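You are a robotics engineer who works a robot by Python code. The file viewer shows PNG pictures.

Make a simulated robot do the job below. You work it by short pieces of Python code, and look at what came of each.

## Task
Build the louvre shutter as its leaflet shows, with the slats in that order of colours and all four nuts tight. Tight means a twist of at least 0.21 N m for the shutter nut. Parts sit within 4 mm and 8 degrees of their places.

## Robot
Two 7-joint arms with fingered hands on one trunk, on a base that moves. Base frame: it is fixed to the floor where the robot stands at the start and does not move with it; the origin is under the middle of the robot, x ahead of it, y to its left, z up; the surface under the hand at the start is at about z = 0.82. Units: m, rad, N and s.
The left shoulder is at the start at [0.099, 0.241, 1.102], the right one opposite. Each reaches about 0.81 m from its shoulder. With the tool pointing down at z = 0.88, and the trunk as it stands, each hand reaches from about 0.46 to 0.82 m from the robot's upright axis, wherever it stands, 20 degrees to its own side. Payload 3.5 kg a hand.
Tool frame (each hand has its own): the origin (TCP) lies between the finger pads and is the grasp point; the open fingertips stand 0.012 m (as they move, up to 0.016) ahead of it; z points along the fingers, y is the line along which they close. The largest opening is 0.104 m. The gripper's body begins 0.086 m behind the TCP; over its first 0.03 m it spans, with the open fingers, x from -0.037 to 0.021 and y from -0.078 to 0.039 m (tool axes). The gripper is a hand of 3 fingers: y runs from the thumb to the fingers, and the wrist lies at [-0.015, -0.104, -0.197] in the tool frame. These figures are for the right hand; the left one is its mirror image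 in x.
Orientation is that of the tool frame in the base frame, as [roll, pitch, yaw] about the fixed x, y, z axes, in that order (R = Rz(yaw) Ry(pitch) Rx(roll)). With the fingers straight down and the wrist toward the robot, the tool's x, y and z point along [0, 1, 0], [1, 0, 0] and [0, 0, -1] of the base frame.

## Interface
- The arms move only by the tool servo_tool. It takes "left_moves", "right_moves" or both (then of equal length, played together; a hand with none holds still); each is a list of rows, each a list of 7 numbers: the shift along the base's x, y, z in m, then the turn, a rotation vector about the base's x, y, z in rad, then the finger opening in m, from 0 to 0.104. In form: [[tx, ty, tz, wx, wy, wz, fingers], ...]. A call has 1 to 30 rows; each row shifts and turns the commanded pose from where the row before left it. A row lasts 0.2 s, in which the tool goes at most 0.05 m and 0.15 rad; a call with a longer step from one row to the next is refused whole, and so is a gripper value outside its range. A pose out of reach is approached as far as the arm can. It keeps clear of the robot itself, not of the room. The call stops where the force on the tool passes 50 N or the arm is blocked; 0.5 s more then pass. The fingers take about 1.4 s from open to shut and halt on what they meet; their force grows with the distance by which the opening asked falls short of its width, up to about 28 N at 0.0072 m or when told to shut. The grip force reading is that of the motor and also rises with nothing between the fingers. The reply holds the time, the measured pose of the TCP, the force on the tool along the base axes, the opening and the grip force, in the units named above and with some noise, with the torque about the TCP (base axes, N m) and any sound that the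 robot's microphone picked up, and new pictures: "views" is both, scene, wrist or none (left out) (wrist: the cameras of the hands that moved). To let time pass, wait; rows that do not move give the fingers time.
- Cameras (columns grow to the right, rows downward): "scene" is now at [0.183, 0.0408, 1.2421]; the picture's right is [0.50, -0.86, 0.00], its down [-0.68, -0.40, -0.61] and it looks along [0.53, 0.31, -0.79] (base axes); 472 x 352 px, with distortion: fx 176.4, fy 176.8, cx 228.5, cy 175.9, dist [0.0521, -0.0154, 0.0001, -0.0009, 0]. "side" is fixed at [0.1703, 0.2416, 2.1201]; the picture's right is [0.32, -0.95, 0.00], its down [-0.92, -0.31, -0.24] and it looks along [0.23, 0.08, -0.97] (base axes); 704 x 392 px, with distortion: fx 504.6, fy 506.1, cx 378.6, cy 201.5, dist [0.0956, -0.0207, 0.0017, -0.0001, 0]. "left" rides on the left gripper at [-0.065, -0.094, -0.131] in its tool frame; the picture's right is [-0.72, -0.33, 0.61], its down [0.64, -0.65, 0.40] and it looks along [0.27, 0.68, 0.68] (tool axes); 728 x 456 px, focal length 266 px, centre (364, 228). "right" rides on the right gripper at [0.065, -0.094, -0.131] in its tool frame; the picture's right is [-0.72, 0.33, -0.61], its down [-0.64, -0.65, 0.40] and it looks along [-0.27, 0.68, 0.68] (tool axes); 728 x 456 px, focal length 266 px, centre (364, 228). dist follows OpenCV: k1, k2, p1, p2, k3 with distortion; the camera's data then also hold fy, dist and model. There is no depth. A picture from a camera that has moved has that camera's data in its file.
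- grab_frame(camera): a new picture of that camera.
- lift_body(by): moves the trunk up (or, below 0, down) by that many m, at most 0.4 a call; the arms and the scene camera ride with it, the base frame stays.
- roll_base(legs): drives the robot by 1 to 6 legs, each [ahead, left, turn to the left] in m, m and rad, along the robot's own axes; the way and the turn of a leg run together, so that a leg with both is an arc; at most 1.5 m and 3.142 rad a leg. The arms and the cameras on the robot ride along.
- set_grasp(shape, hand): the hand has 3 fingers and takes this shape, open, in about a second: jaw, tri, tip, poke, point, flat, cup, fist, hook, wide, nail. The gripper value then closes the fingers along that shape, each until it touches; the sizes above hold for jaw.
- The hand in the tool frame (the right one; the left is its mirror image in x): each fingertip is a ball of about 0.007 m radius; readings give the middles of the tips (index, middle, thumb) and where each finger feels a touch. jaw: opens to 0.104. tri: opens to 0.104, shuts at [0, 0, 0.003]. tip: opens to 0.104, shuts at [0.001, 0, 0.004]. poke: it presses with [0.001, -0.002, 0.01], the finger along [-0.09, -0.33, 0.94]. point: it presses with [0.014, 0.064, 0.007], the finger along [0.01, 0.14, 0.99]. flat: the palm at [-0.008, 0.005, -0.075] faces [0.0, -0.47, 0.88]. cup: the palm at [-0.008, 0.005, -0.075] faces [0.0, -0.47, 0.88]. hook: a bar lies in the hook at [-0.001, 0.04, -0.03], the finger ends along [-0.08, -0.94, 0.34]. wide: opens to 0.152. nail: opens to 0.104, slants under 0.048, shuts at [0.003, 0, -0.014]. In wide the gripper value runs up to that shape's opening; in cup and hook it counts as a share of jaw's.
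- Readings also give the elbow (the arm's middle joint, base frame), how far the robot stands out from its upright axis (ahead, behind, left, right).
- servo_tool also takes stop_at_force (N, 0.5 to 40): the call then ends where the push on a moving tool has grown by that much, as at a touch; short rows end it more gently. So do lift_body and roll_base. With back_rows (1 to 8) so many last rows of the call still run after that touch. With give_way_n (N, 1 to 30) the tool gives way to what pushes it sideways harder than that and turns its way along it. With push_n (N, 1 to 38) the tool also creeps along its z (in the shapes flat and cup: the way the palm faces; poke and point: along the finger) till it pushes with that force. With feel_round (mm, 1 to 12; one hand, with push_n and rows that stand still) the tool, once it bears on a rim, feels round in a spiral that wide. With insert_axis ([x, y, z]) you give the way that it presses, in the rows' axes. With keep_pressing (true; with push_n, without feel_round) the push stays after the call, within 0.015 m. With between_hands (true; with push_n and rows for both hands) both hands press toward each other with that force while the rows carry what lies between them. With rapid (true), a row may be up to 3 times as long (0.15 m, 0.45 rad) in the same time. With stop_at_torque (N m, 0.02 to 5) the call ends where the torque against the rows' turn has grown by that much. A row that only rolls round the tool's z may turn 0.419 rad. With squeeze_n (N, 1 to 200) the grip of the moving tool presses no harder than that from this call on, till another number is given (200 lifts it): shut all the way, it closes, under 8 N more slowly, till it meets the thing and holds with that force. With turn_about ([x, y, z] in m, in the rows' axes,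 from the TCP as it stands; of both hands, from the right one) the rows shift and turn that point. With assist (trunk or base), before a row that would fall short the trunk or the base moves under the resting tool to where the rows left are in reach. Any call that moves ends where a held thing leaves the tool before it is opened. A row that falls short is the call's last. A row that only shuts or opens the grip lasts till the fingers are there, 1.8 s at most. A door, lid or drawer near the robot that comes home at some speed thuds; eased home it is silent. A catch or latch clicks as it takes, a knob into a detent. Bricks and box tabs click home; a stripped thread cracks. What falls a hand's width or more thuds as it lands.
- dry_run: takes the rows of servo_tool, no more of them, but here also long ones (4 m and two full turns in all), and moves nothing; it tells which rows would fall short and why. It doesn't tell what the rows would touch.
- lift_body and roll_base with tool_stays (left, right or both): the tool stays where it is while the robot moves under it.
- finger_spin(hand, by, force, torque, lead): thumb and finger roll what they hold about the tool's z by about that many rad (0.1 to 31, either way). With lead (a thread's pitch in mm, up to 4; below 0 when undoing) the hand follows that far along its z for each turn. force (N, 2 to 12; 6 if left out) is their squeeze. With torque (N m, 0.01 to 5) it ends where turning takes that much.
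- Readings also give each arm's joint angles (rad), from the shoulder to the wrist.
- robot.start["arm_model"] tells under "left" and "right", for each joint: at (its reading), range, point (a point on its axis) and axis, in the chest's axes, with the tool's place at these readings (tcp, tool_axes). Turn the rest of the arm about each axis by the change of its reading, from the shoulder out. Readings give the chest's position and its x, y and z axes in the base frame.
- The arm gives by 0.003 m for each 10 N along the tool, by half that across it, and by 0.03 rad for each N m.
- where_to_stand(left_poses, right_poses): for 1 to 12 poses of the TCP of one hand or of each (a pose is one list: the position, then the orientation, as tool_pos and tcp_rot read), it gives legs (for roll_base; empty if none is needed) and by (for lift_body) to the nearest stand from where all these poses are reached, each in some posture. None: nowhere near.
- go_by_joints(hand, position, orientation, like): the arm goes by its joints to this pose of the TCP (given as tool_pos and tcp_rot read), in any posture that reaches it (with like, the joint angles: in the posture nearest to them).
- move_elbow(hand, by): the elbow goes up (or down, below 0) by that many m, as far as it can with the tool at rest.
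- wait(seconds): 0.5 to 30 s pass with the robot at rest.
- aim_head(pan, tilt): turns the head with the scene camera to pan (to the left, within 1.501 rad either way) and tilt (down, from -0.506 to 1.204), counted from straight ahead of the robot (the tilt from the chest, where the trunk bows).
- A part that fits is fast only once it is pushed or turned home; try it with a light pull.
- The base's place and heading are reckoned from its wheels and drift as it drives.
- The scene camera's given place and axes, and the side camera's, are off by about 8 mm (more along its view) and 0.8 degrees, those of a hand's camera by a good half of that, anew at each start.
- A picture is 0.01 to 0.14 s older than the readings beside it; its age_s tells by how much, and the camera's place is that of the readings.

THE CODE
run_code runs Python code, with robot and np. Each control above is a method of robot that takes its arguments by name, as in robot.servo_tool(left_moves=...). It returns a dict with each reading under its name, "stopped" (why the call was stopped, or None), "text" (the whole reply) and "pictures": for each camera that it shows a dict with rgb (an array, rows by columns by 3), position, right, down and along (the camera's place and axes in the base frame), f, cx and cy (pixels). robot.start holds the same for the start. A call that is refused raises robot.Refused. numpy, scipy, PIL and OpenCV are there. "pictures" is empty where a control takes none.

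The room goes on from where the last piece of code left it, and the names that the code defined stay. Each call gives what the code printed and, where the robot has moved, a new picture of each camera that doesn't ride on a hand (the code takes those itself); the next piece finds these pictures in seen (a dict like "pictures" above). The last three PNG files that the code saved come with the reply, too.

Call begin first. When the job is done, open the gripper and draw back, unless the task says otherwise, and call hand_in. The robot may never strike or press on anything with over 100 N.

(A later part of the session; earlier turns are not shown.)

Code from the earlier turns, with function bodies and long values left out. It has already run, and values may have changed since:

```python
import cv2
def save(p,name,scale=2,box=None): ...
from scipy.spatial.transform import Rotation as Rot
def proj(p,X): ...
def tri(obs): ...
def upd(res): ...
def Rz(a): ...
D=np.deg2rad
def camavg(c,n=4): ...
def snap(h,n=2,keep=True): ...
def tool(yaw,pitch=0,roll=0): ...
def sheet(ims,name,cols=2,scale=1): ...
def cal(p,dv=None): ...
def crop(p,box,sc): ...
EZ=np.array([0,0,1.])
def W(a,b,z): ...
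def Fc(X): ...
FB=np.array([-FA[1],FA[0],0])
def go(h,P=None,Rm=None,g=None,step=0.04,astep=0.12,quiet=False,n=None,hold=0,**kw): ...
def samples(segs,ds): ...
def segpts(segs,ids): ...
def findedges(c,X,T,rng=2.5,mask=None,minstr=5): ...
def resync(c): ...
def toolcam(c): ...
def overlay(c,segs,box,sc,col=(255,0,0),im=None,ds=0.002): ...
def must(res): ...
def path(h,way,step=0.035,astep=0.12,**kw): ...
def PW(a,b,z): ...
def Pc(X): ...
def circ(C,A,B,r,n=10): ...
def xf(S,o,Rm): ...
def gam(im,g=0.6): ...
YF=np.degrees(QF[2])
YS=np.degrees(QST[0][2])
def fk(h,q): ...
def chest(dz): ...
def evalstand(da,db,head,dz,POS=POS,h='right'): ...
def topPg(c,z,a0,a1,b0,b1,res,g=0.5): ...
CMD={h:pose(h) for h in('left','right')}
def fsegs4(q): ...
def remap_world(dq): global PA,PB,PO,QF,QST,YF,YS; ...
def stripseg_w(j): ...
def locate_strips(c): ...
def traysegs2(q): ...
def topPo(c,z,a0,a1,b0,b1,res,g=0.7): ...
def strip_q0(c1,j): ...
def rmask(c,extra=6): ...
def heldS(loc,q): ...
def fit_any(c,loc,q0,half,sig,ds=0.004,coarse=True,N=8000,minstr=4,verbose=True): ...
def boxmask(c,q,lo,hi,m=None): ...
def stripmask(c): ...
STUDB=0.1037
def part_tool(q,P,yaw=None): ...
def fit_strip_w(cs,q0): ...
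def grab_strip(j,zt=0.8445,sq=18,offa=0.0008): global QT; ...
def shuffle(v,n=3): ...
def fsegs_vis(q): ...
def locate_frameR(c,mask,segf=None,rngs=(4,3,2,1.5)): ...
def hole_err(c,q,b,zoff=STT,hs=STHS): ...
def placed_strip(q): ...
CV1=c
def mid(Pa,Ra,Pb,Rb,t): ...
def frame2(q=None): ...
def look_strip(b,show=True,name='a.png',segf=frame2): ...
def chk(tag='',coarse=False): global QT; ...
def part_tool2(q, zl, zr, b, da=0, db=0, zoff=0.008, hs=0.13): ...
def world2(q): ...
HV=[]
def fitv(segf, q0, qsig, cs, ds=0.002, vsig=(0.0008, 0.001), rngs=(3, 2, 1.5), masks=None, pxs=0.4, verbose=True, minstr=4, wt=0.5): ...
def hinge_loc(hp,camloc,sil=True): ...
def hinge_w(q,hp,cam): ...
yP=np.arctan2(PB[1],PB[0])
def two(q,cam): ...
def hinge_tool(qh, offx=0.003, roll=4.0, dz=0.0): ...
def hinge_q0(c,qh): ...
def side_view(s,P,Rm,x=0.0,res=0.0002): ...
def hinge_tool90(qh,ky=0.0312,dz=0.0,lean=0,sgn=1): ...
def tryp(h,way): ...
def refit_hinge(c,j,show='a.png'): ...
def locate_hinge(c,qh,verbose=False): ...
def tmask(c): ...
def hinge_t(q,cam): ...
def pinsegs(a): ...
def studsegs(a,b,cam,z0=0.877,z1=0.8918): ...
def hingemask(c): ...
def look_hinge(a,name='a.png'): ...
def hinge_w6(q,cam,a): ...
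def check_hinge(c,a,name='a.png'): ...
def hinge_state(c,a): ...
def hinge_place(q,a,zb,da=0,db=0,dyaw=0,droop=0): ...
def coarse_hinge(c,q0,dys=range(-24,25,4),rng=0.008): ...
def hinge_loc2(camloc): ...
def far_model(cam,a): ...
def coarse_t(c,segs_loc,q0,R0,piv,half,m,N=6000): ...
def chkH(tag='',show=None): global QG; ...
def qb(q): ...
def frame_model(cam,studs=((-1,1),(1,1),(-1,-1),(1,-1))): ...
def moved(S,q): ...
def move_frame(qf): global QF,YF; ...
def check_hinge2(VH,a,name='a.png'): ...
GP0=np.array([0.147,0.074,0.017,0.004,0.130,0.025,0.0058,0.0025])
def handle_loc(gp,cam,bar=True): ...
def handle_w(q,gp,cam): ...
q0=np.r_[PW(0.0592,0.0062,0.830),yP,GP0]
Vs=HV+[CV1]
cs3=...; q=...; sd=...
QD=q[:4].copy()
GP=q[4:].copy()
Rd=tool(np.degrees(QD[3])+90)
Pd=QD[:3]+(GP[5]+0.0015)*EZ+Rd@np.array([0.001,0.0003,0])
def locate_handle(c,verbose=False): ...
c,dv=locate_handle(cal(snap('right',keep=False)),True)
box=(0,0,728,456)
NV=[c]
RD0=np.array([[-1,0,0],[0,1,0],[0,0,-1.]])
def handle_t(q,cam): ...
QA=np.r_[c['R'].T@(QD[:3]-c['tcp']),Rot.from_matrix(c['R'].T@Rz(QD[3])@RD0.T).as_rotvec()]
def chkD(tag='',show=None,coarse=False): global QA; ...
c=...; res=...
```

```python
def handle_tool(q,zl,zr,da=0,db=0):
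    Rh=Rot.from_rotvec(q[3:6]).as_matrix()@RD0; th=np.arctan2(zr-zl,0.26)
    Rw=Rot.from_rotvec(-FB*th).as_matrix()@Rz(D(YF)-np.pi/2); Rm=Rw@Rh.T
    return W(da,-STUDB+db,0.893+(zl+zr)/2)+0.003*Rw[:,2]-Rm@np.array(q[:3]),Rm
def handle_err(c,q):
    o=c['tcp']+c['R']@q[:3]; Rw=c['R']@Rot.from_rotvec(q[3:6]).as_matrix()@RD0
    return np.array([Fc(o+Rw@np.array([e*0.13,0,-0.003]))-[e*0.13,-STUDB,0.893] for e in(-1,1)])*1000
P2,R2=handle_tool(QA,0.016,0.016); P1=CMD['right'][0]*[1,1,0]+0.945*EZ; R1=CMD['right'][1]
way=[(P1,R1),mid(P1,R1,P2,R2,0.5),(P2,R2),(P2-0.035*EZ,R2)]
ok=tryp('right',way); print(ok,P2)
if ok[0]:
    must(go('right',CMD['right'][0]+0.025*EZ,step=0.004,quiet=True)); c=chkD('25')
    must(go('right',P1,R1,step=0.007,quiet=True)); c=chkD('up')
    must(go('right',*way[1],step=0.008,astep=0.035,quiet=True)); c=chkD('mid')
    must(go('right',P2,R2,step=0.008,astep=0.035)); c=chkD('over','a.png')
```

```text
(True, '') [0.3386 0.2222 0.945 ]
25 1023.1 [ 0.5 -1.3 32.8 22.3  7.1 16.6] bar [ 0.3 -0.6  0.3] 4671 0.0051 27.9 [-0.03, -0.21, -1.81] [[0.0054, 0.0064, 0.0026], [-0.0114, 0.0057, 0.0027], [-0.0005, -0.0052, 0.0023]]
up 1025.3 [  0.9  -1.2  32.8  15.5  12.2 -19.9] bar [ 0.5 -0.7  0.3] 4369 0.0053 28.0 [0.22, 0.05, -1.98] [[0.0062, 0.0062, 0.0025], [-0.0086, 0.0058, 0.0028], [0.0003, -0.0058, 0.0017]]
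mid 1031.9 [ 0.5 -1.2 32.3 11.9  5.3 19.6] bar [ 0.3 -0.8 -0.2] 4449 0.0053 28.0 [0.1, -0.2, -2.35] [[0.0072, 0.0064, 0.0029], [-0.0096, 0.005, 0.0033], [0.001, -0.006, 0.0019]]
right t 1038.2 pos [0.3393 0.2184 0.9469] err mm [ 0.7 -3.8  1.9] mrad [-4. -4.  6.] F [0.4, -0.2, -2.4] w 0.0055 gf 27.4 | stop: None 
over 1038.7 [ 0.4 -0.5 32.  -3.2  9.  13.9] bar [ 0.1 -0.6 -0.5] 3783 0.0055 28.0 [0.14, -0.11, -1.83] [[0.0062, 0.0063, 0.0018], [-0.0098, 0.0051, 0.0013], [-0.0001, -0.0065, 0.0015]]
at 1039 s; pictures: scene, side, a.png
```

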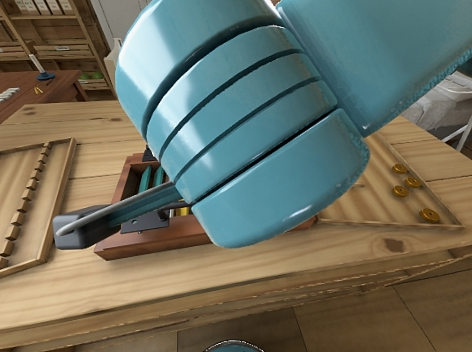

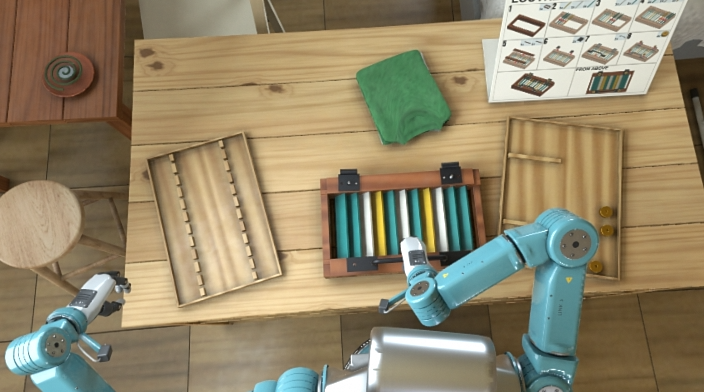

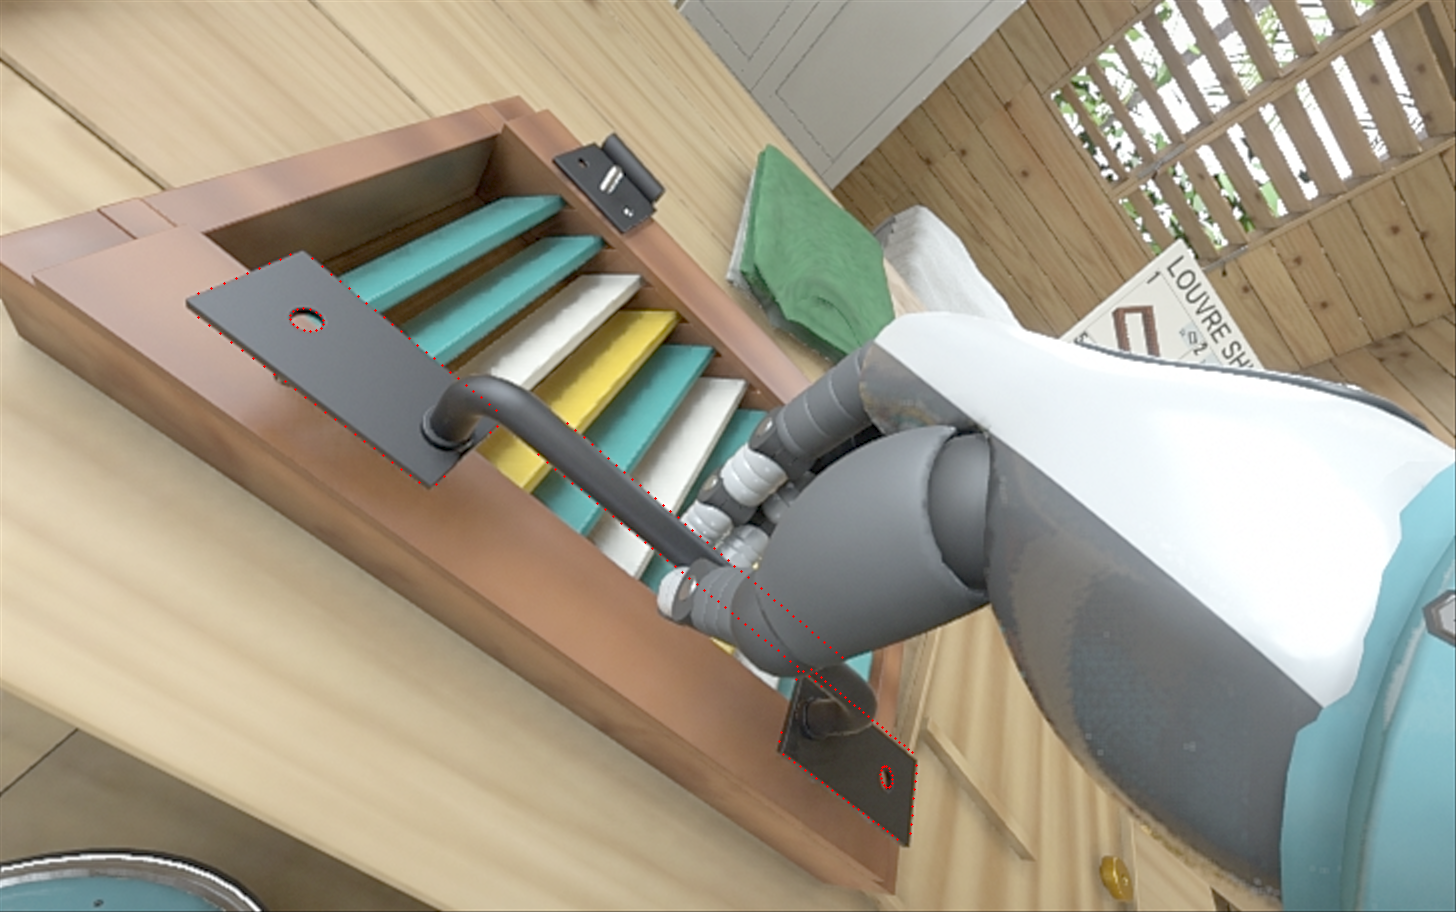

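```python
def handlemask(c):
    m=tmask(c); o=np.array(QA[:3]); Rm=Rot.from_rotvec(QA[3:6]).as_matrix()@RD0; ct=toolcam(c)
    for (x0,x1),hw,(z0,z1) in(((-.150,-.072),.019,(-.005,.002)),((.072,.150),.019,(-.005,.002)),((-.093,.093),.008,(.024,.041)),((-.093,-.074),.009,(0,.04)),((.074,.093),.009,(0,.04))):
        X=np.array([o+Rm@np.array([x,y,z]) for x in(x0,x1) for y in(-hw,hw) for z in(z0,z1)])
        cv2.fillConvexPoly(m,cv2.convexHull(proj(ct,X).astype(np.int32)),0)
    return m
def look_handle(name=None):
    c=chkD()
    q,sd,cs,dv=fitv(lambda q,cam:frame_model(cam,studs=((-1,1),(-1,-1),(1,-1))),[0],[1],[c],ds=0.003,vsig=(0.0012,0.0012),rngs=(4,3,2,1.5),masks=[handlemask(c)],verbose=False)
    c2=cs[0]; e=handle_err(c2,QA); print('dv',(dv[0]*1000).round(1),'resync',resync(c2),'\nholes',e.round(1).tolist())
    if name:
        ct=toolcam(c); ims=[]
        for box in((70,100,250,250),(340,300,520,450)):
            im=overlay(c2,frame_model(c2['position']),box,4,im=gam(crop(c,box,4),0.6),col=(0,255,0),ds=0.002)
            ims.append(overlay(ct,handle_t(QA,ct['position']),box,4,im=im,ds=0.002))
        sheet(ims,name)
    return c2,e
c2,e=look_handle()
res=go('right',*handle_tool(QA,0.007,0.011),step=0.003,astep=0.01,stop_at_force=3)
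c2,e=look_handle('b.png')
res=go('right',*handle_tool(QA,0.0015,0.0055),step=0.0015,astep=0.01,stop_at_force=3)
c2,e=look_handle('a.png')
```

```text
1039.2 [ 0.4 -0.4 32.1 -3.8  8.8 13.8] bar [ 0.2 -0.6 -0.5] 3766 0.0055 28.3 [0.12, 0.09, -1.81] [[0.006, 0.0064, 0.0024], [-0.01, 0.0053, 0.0021], [0.0, -0.0056, 0.0017]]
dv [-0.8 -0.5 -1.6  0.2 -0.2  1. ] resync (array([-0.2, -3.3,  0.2]), array([-5.4, -3.2,  6.3])) 
holes [[3.4, -1.9, 16.8], [3.4, -0.9, 17.6]]
right t 1040.3 pos [0.339  0.2241 0.9376] err mm [0.4 1.  0.6] mrad [ 8. -0.  3.] F [-0.7, -0.2, -2.0] w 0.0055 gf 27.5 | stop: None 
 1040.8 [ 0.8 -0.3 32.2 -4.5  6.1 15.3] bar [ 0.6 -0.4 -0.3] 3550 0.0055 28.0 [0.19, -0.07, -1.75] [[0.0057, 0.0059, 0.0016], [-0.01, 0.0052, 0.0018], [-0.0004, -0.0065, 0.0022]]
dv [-0.1  0.4  0.1  0.2 -0.4  1.7] resync (array([0.2, 1. , 0.7]), array([ 6.4, -1.1,  4.3])) 
holes [[-1.4, 0.5, 7.9], [-1.4, 1.2, 11.2]]
right t 1042.2 pos [0.3394 0.2221 0.9312] err mm [ 0.7 -0.6 -0.5] mrad [-5.  7.  2.] F [-0.7, 0.6, -2.8] w 0.0055 gf 27.9 | stop: None 
 1042.8 [ 0.9 -0.3 32.2 -5.6  4.1  7. ] bar [ 0.8 -0.5 -0.3] 3355 0.0055 27.5 [0.19, -0.2, -2.29] [[0.006, 0.0046, 0.0023], [-0.0102, 0.0044, 0.0018], [-0.0004, -0.006, 0.002]]
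dv [ 0.4 -0.5 -0.2  0.4 -0.7  0.5] resync (array([ 0.9, -0.5, -0.2]), array([-5.6,  4.5,  2.8])) 
holes [[0.9, -1.1, 0.6], [0.9, 1.9, 6.0]]
at 1043 s; pictures: scene, side, b.png, a.png
```

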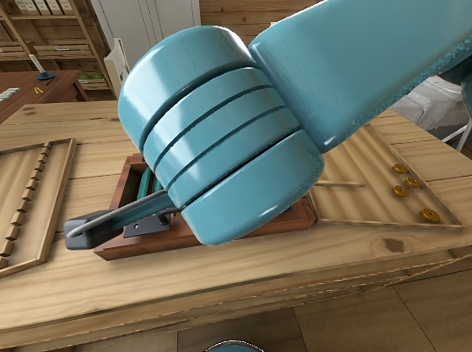

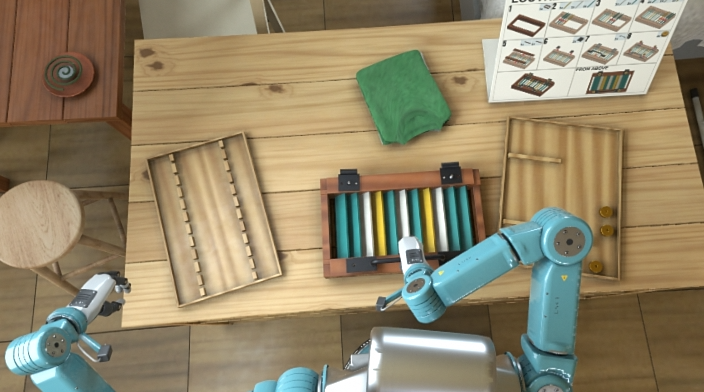

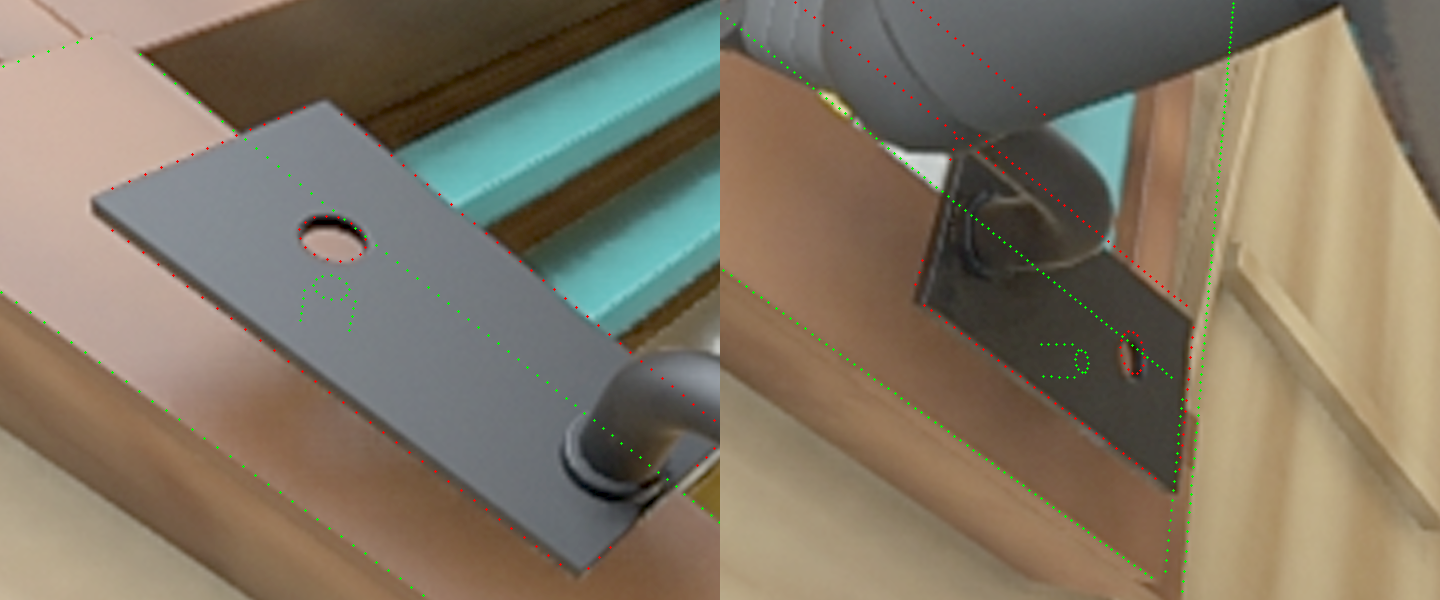

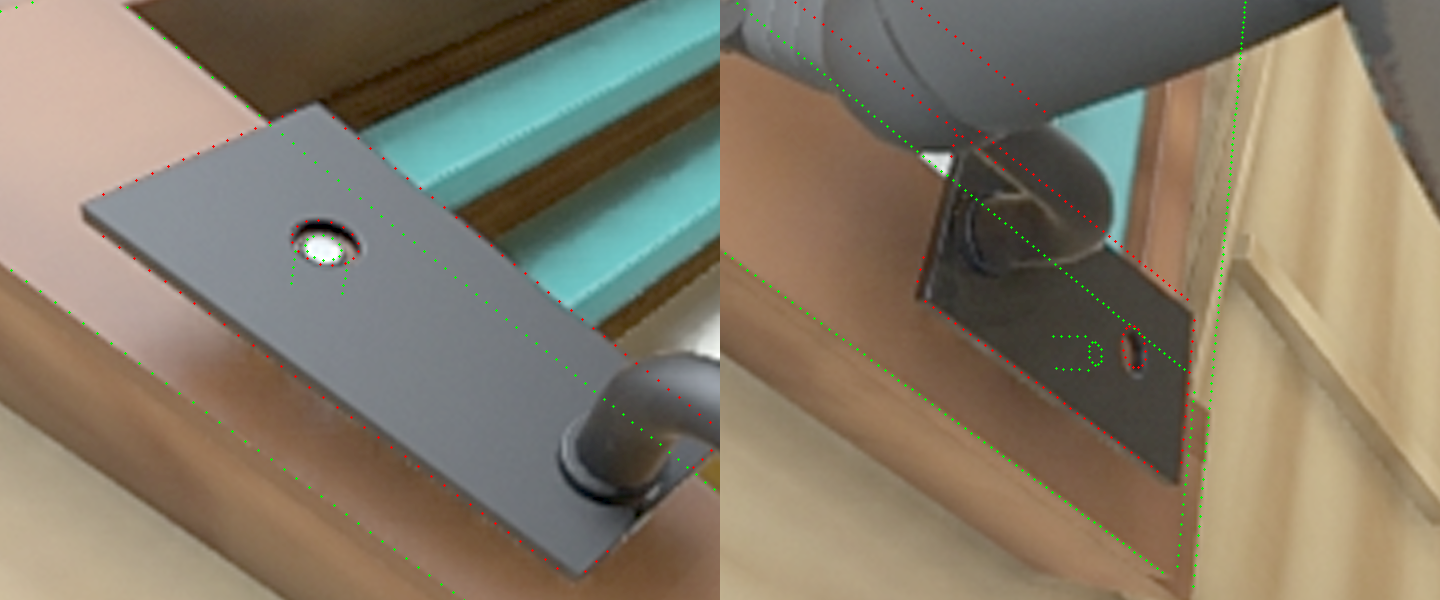

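```python
res=go('right',*handle_tool(QA,-0.004,0.0018,da=0.0003),step=0.0012,astep=0.006,stop_at_force=3)
c2,e=look_handle('b.png')
if e[0,2]<-2.5 and np.hypot(*e[1,:2])<1.3:
    res=go('right',*handle_tool(QA,-0.006,-0.004,da=0.0003),step=0.0012,astep=0.005,stop_at_force=3)
    c2,e=look_handle('a.png')
```

```text
right t 1044.0 pos [0.3385 0.221  0.9264] err mm [-0.3 -1.5 -0.7] mrad [ 3. -2. -6.] F [0.4, 0.0, -1.6] w 0.0055 gf 27.9 | stop: None 
 1044.5 [ 0.7 -0.3 32.2 -5.3  9.2  1.5] bar [ 0.4 -0.4 -0.3] 2967 0.0055 28.2 [0.05, 0.45, -1.96] [[0.0065, 0.0053, 0.0018], [-0.0097, 0.0047, 0.0018], [0.0, -0.0063, 0.002]]
dv [ 0.2  0.8  0.1  0.5 -0.3  0.7] resync (array([-0.3, -0.4, -0.1]), array([ 1. , -2.8, -6.4])) 
holes [[0.8, -0.2, -3.5], [0.8, -0.5, 1.0]]
right t 1045.6 pos [0.339  0.2225 0.9248] err mm [0.2 0.1 1.6] mrad [-1.  4. -2.] F [0.8, 0.3, -2.0] w 0.0055 gf 27.8 | stop: None 
 1046.1 [ 0.2 -0.3 32.  -9.6 10.3 -4.1] bar [-0.1 -0.6 -0.5] 3140 0.0055 28.3 [-0.24, 0.15, -2.0] [[0.0057, 0.0046, 0.002], [-0.0098, 0.0048, 0.0012], [-0.0006, -0.0061, 0.0018]]
dv [-0.6 -0.  -0.5 -0.1 -0.3  1.4] resync (array([-0. , -0.2,  0.8]), array([-1.6,  4.5, -0.7])) 
holes [[0.9, -0.9, -4.8], [0.9, 0.4, -3.1]]
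at 1046 s; pictures: scene, side, b.png, a.png
```

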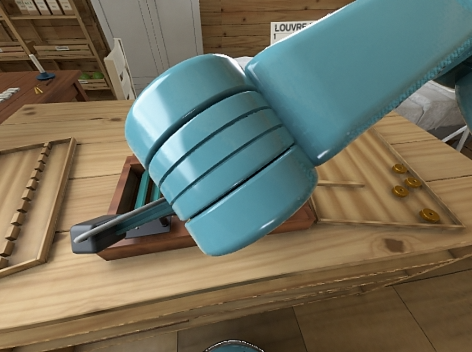

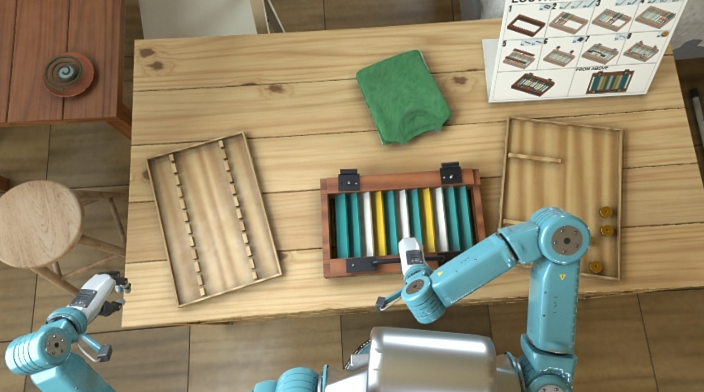

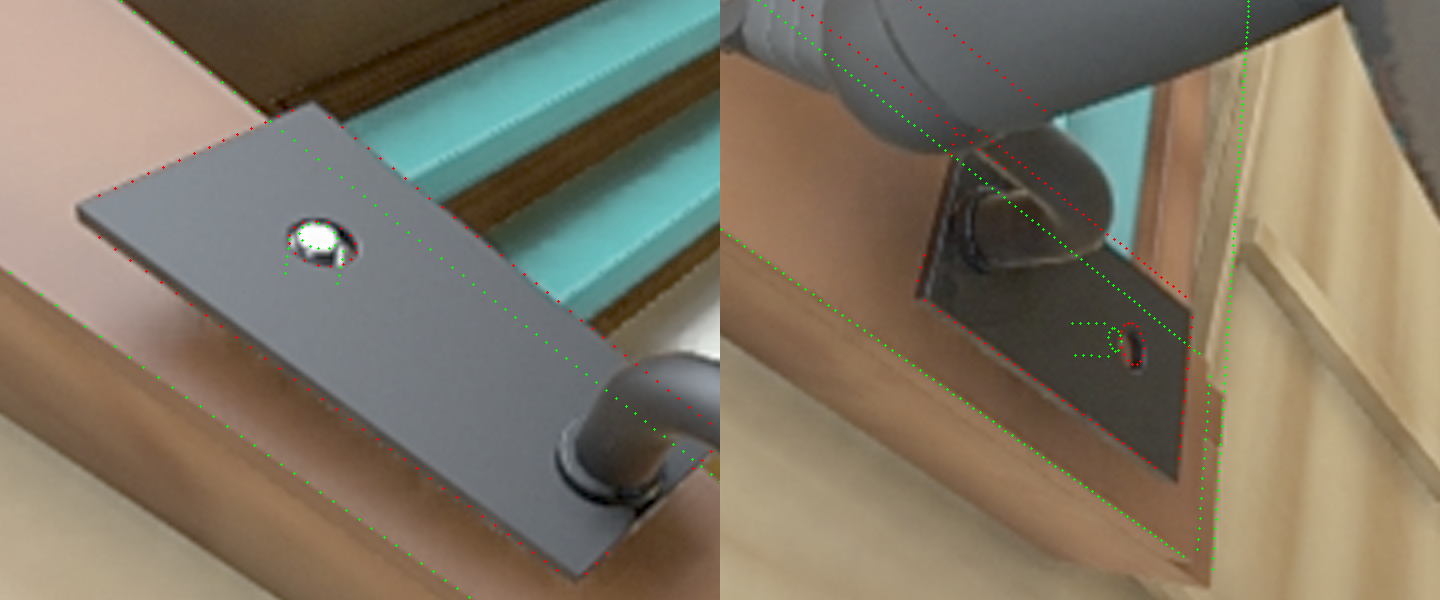

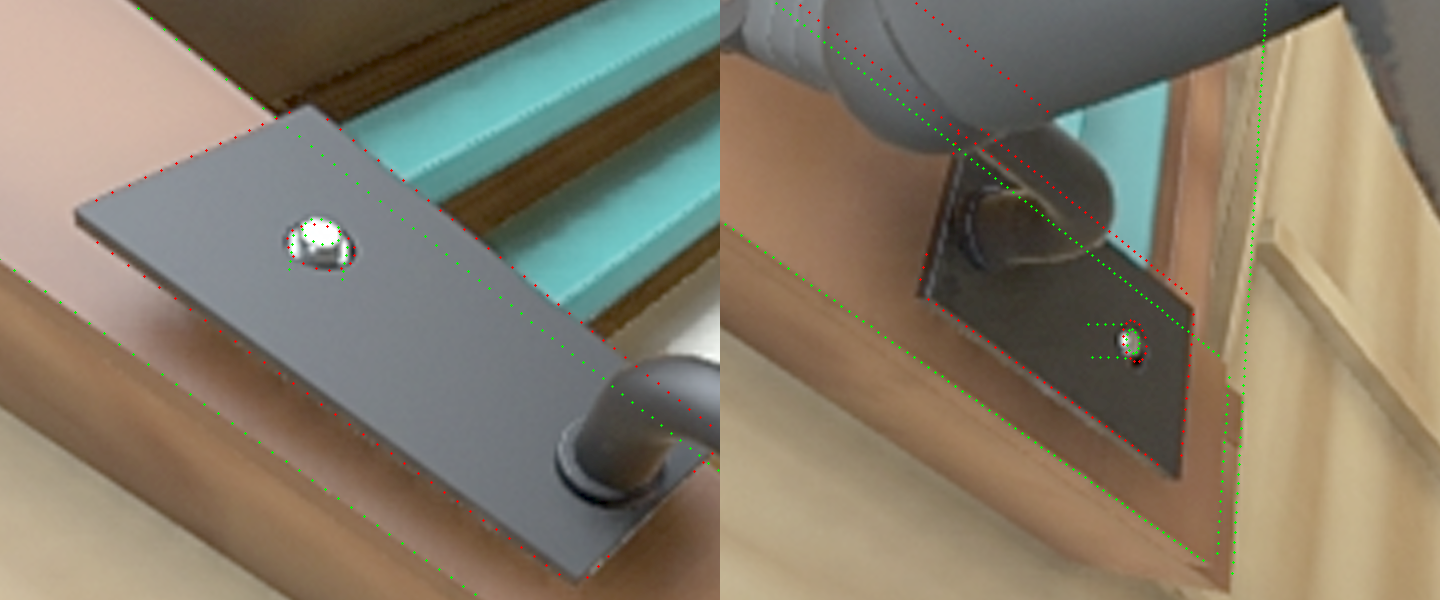

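```python
res=go('right',*handle_tool(QA,-0.011,-0.011,da=0.0003),step=0.0012,astep=0.005,stop_at_force=3.5)
c2,e=look_handle()
if not res['stopped']:
    res=go('right',*handle_tool(QA,-0.0185,-0.0185,da=0.0003),step=0.001,astep=0.005,stop_at_force=3)
c2,e=look_handle('a.png')
```

```text
right t 1047.6 pos [0.3395 0.2227 0.9148] err mm [ 0.6  0.1 -2.2] mrad [4. 0. 5.] F [0.2, -0.9, -1.2] w 0.0055 gf 27.9 | stop: None 
 1048.1 [  4.4   1.3  34.  -12.4 -26.6  20.9] bar [5.2 0.9 1.5] 3487 0.0055 28.2 [0.57, 0.11, -1.95] [[0.0065, 0.0047, 0.0023], [-0.0098, 0.005, 0.0017], [0.0, -0.006, 0.0017]]
dv [-0.2  0.7  0.6  0.2  0.1  0.7] resync (array([ 0. ,  0.7, -1.2]), array([ 2. , -0.2,  4.8])) 
holes [[-4.4, 4.6, -18.8], [-4.6, -0.7, -9.7]]
right t 1050.0 pos [0.3387 0.2212 0.915 ] err mm [-0.9  4.1  3.6] mrad [-11. -11. -12.] F [-0.5, 2.6, -2.0] w 0.0055 gf 28.3 | stop: stopped in row 7 (right hand): the force on the tool changed by as much as was asked; the commanded pose now lies on the row's line, as far along as the tool got 
 1050.5 [  5.    0.8  33.9  -5.5 -30.6  32.8] bar [6.  0.6 1.4] 3739 0.0055 27.8 [-0.99, 2.09, -2.34] [[0.0059, 0.0052, 0.0022], [-0.0094, 0.0055, 0.0017], [-0.0001, -0.0064, 0.0026]]
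dv [-0.5 -0.1 -0.3 -0.  -0.1  1.6] resync (array([ 0.1, -0.6, -0.6]), array([-1.7, -1.1,  1.5])) 
holes [[-3.2, 3.2, -18.2], [-3.3, -2.6, -12.8]]
at 1050 s; pictures: scene, side, a.png
```

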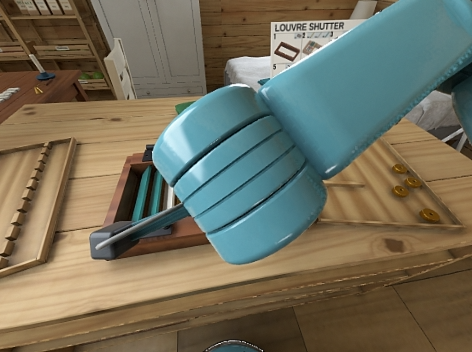

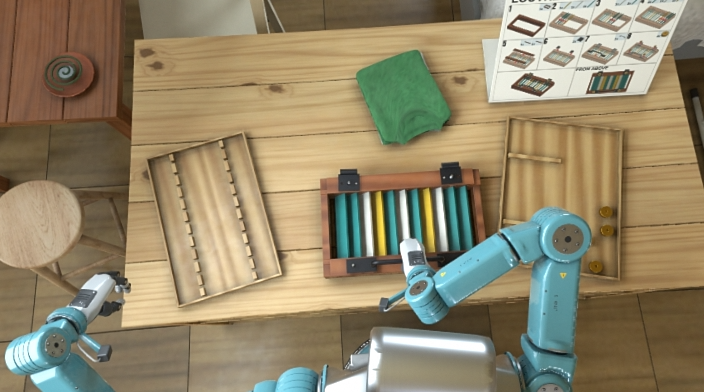

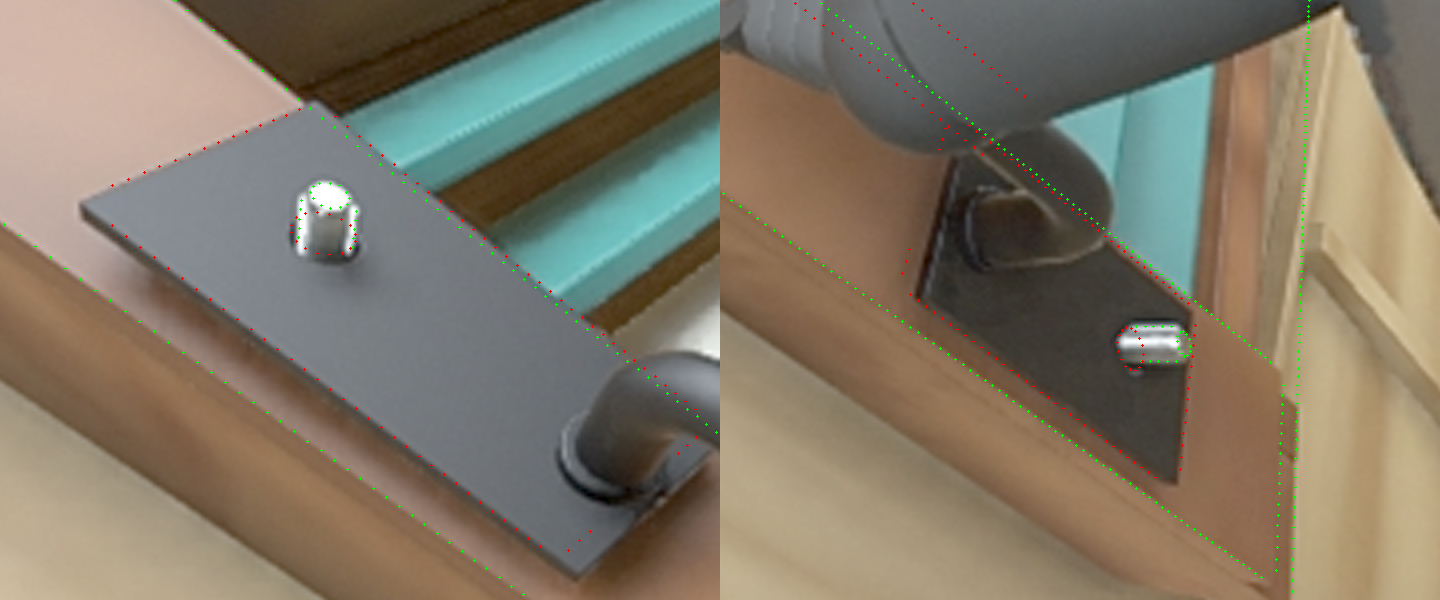

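```python
QA=np.array([0.2,-0.3,32.,-9.6,10.3,0])*1e-3
def chkD(tag='',show=None):
    global QA
    c=cal(snap('right',n=1,keep=False)); ct=toolcam(c); m=tmask(c)
    QA,sd,_,_=fitv(handle_t,QA,[.0008,.0008,.0008,.02,.01,.02],[ct],ds=0.003,vsig=(1e-6,1e-6),rngs=(2.5,2,1.5),masks=[m],verbose=False)
    s=c['state']; print(tag,s['t'],(QA*1000).round(1),s['right_gripper_width'],s['right_finger_force'],s['right_mean force'])
    return c
c2,e=look_handle('b.png')
if np.abs(e[:,:2]).max()<2.5:
    res=go('right',*handle_tool(QA,-0.0180,-0.0180,da=0.0003),step=0.001,astep=0.004,stop_at_force=4)
    c2,e=look_handle('a.png')
```

```text
1051.0 [ 0.6 -0.9 32.1  1.7  9.9  9.4] 0.0055 28.6 [-1.23, 2.58, -2.18]
dv [-0.6 -0.1 -0.4 -0.1 -0.1  1.6] resync (array([-0.,  0.,  0.]), array([-0.1, -0.1, -0.1])) 
holes [[1.1, -1.4, -11.1], [1.0, -1.2, -16.2]]
right t 1052.4 pos [0.3389 0.2214 0.9109] err mm [-0.3 -1.   0.8] mrad [ 5.  5. -1.] F [0.4, 0.2, -0.9] w 0.0055 gf 27.9 | stop: None 
 1052.9 [ 0.5 -0.8 31.9  1.7  0.6  7. ] 0.0055 27.7 [-0.25, -0.32, -1.18]
dv [ 0.4 -0.1  0.5  0.7 -0.6  1. ] resync (array([ 0.2, -0.3,  0.9]), array([6.5, 4. , 0.5])) 
holes [[0.4, -0.3, -17.2], [0.4, 0.5, -16.7]]
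at 1053 s; pictures: scene, side, b.png, a.png
```

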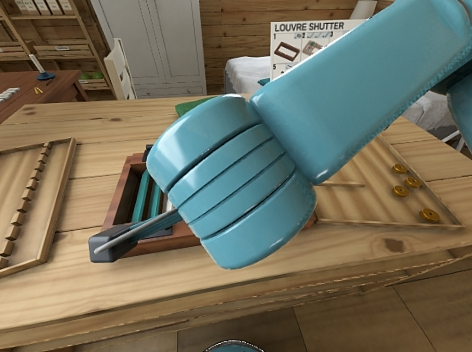

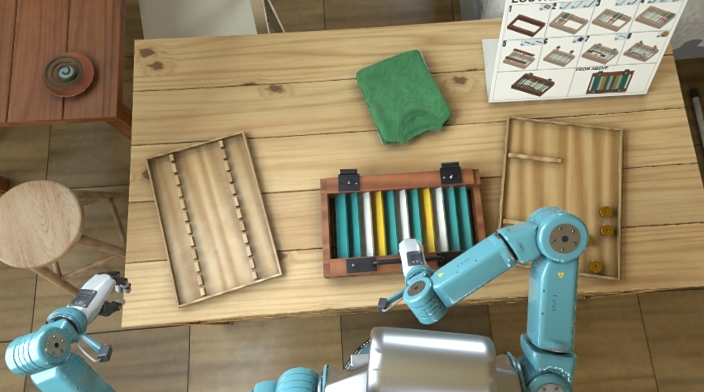

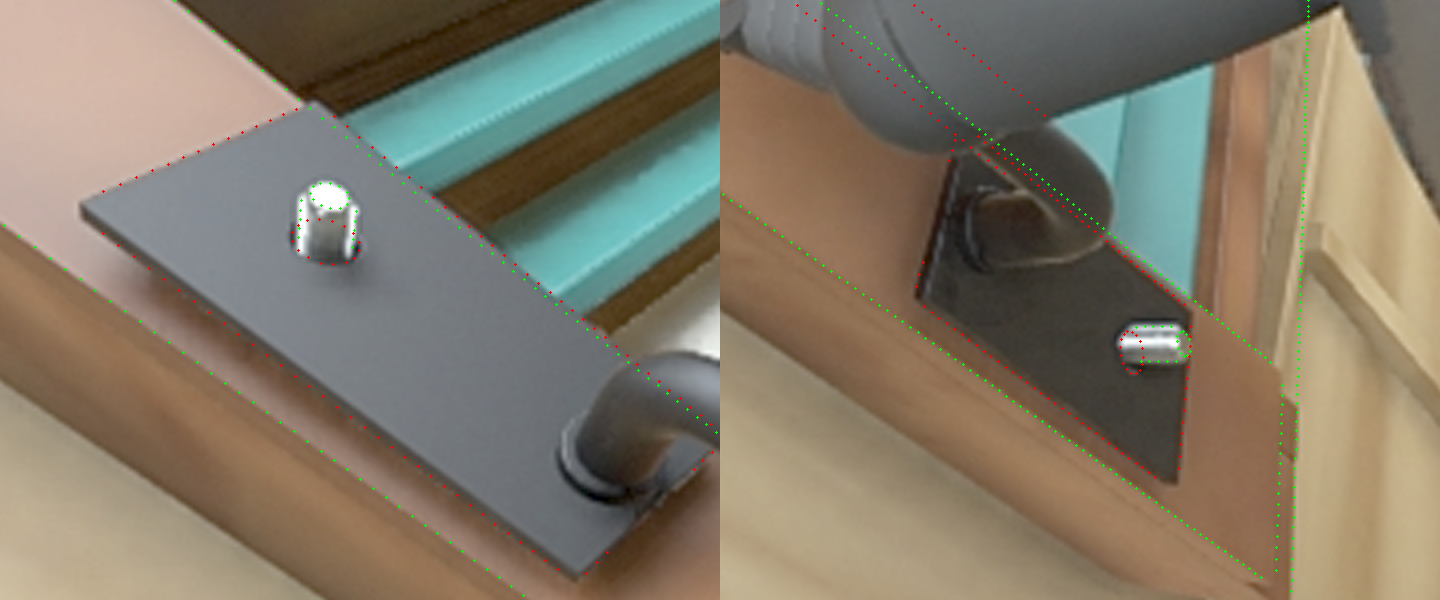

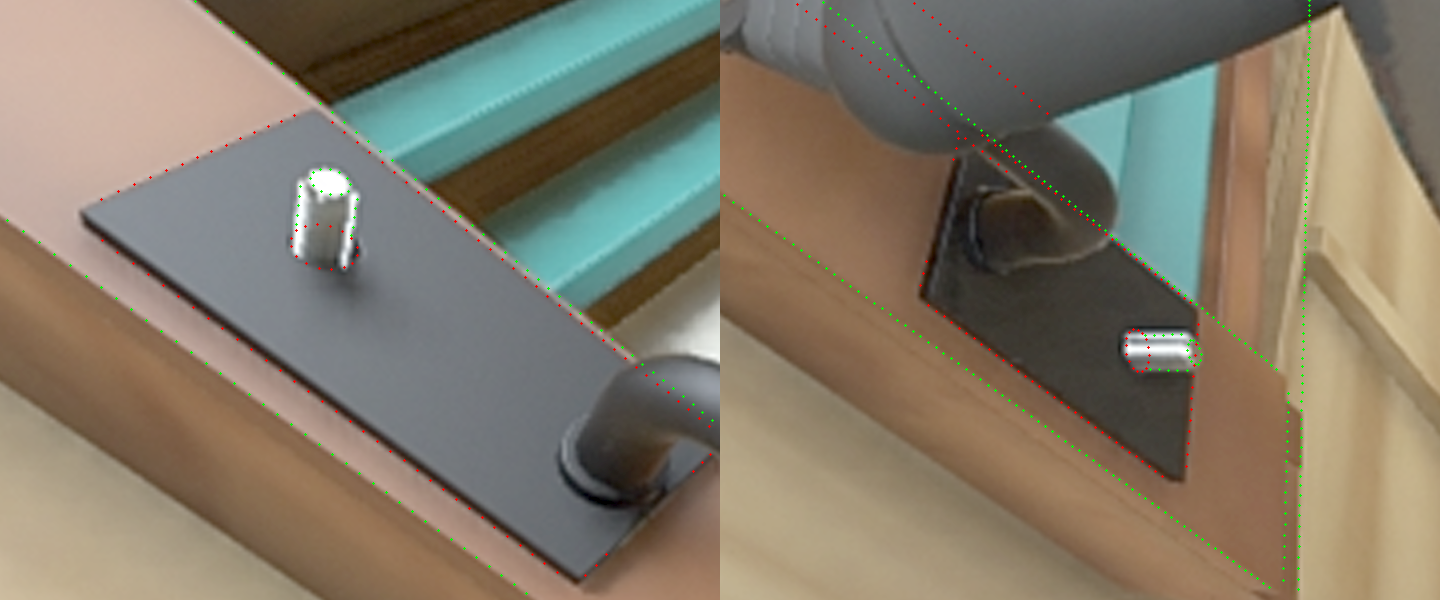

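```python
res=go('right',CMD['right'][0]-0.001*EZ,step=0.001,stop_at_force=3)
res=go('right',g=0.026,hold=3)
res=go('right',CMD['right'][0]+0.033*EZ,step=0.006)
V=[cal(snap('right',n=2,keep=False))]
path('right',[(W(0.0,-0.08,0.945),tool(YF+30)),(W(0.06,-0.06,0.945),tool(YF+90))],step=0.03); V.append(cal(snap('right',n=2,keep=False)))
def handle_w6(q,cam):
    o=W(q[0],-STUDB+q[1],q[2]); Rm=Rz(D(YF)-np.pi/2)@Rot.from_rotvec(q[3:6]).as_matrix()
    return xf(handle_loc(GP,Rm.T@(cam-o)),o,Rm)
q,sd,cs2,dv=fitv(lambda q,cam:handle_w6(q,cam)+frame_model(cam),[0,0,0.878,0,0,0],[.001,.001,.0015,.02,.01,.01],V,ds=0.003,vsig=(0.0012,0.0012),rngs=(3,2,1.5),masks=[tmask(c) for c in V])
print((q*1000).round(1),(sd*1000).round(1),(dv*1000).round(1)); QHD=q
s=camavg('scene',3); save(gam(crop(s,(80,130,330,270),5.5),0.7),'c.png',1)
for P,Rm in[(PW(0.10,-0.02,0.93),tool(YS+80)),(PW(0.10,-0.04,0.875),tool(YS+80)),(PW(0.09,-0.12,0.875),tool(YS+100)),(PW(0.16,-0.13,0.875),tool(YS+50)),(PW(0.17,-0.05,0.875),tool(YS+10))]:
    ok=tryp('right',[(P,Rm)]); print(ok)
    if ok[0]:
        must(go('right',P,Rm,step=0.03,quiet=True))
        if P[2]<0.9: NV.append(cal(snap('right',n=3,keep=False)))
sheet([gam(c['rgb'],0.7) for c in NV[1:]],'a.png')
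```

```text
right t 1054.1 pos [0.3392 0.2217 0.9108] err mm [-0.2 -0.4  0.8] mrad [ 2. -0.  0.] F [0.0, 0.1, -1.5] w 0.0052 gf 27.9 | stop: stopped in row 2 (right hand): the force on the tool changed by as much as was asked; the commanded pose now lies on the row's line, as far along as the tool got 
right t 1056.0 pos [0.3392 0.2217 0.9108] err mm [0. 0. 0.] mrad [-0.  1. -1.] F [0.04, 0.05, -0.28] w 0.0251 gf 0.0 | stop: None 
right t 1057.7 pos [0.3392 0.2226 0.943 ] err mm [ 0.   0.9 -0.8] mrad [-0.  1. -1.] F [0.5, 0.1, -0.6] w 0.0251 gf 0.0 | stop: None 
n [609, 545] med [0.15, 0.18]
[  0.4   0.4 879.2  -3.1   0.9   2.4] [0.1 0.1 0.2 2.5 1.6 0.6] [[-0.3 -0.8  0.3 -0.4  0.5  0.5]
 [ 0.7 -0.8  0.6  0.2  0.1  1.8]]
(True, '')
(True, '')
(True, '')
(True, '')
(True, '')
at 1073 s; pictures: scene, side, c.png, a.png
```

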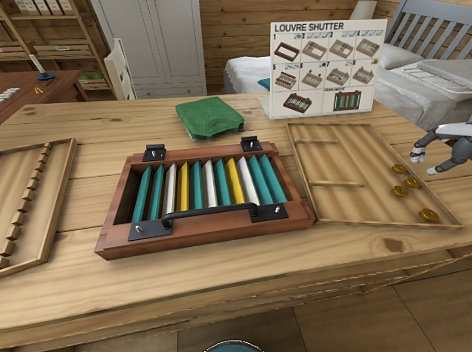

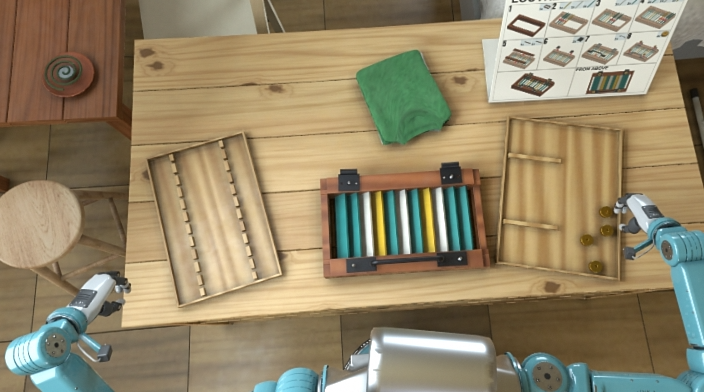

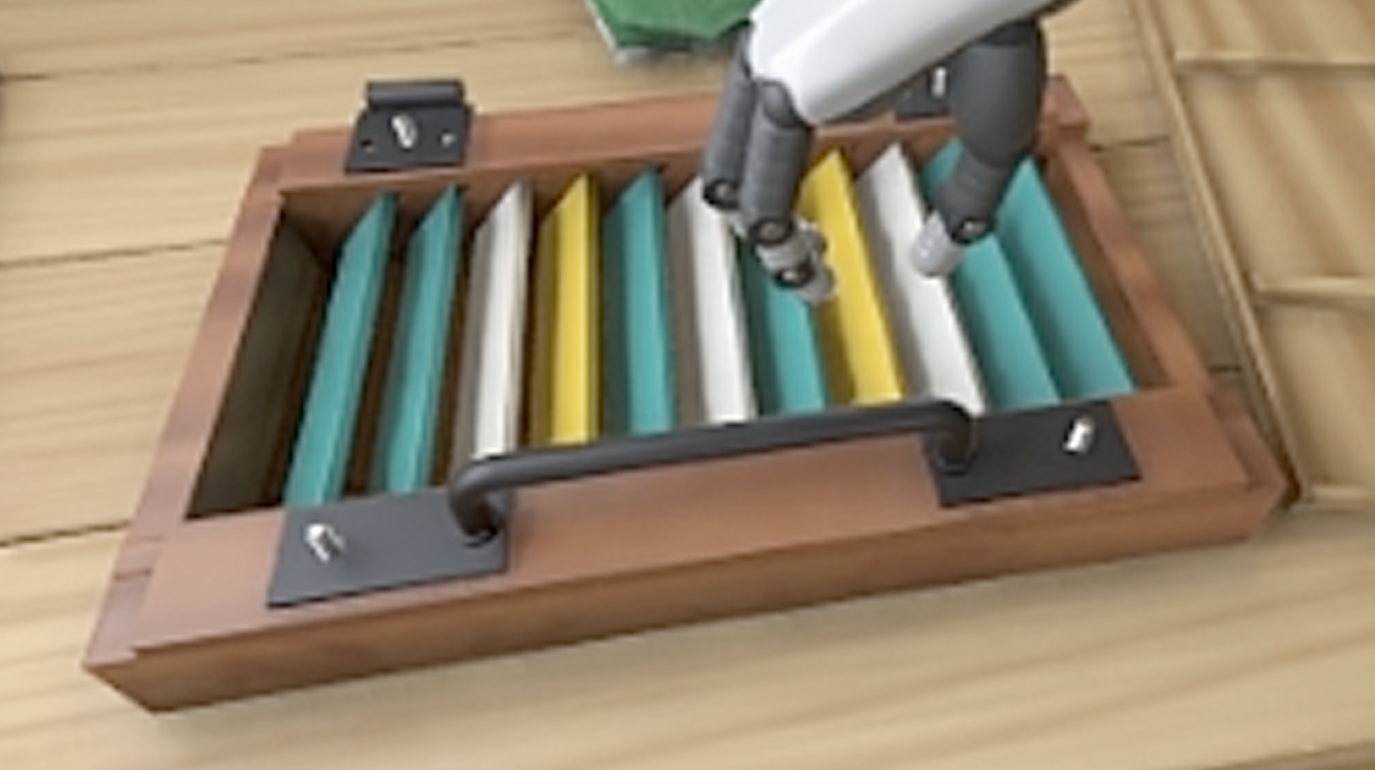

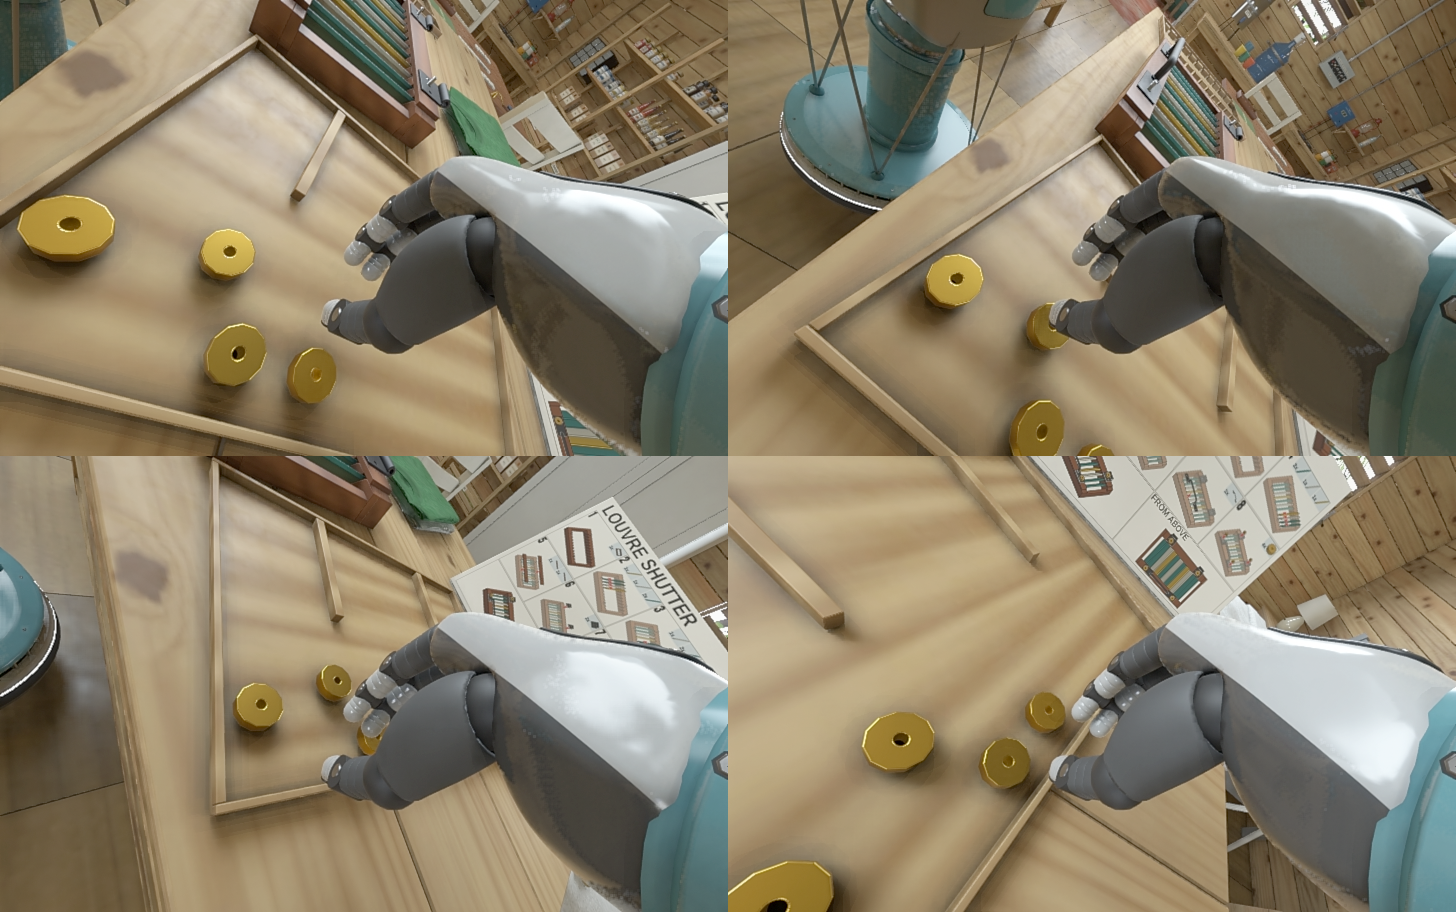

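```python
ims=[gam(crop(NV[1],(5,175,130,290),5),0.6),gam(crop(NV[2],(175,235,290,340),5.5),0.6),gam(crop(NV[3],(225,195,385,320),4),0.6),gam(crop(NV[4],(230,220,360,350),4.5),0.6)]
sheet(ims,'a.png')
obs={0:[(NV[1],316,374),(NV[4],1047-728,711-456),(NV[0],181,423)],1:[(NV[1],238,353),(NV[4],1008-728,762-456),(NV[2],1043-728,431),(NV[0],50,373)],2:[(NV[1],230,251),(NV[4],900-728,738-456),(NV[3],337,680-456),(NV[0],101,227)],3:[(NV[1],70,222),(NV[2],956-728,278),(NV[3],261,704-456)]}
NP=[]
for j in range(4):
    X,r_=tri(obs[j]); NP.append(X); print(Pc(X)*1000,r_)
```

```text
[146.9103 -27.007  836.9407] [array([-0.6, -0.1]), array([ 0.3, -0.3]), array([ 0.3, -0.1])]
[150.3735 -76.2515 839.7657] [array([ 1.2, -0.8]), array([ 0.2, -0.6]), array([-1.3,  0.9]), array([-1.1, -0.5])]
[ 101.5054 -107.1397  839.9186] [array([ 1. , -0.5]), array([0.6, 0.9]), array([-0.3,  0.4]), array([ 0.6, -0.7])]
[ 125.2498 -171.6661  842.0193] [array([-0.2, -0.2]), array([ 0.6, -0.1]), array([-0.1,  0.4])]
at 1073 s; pictures: a.png
```

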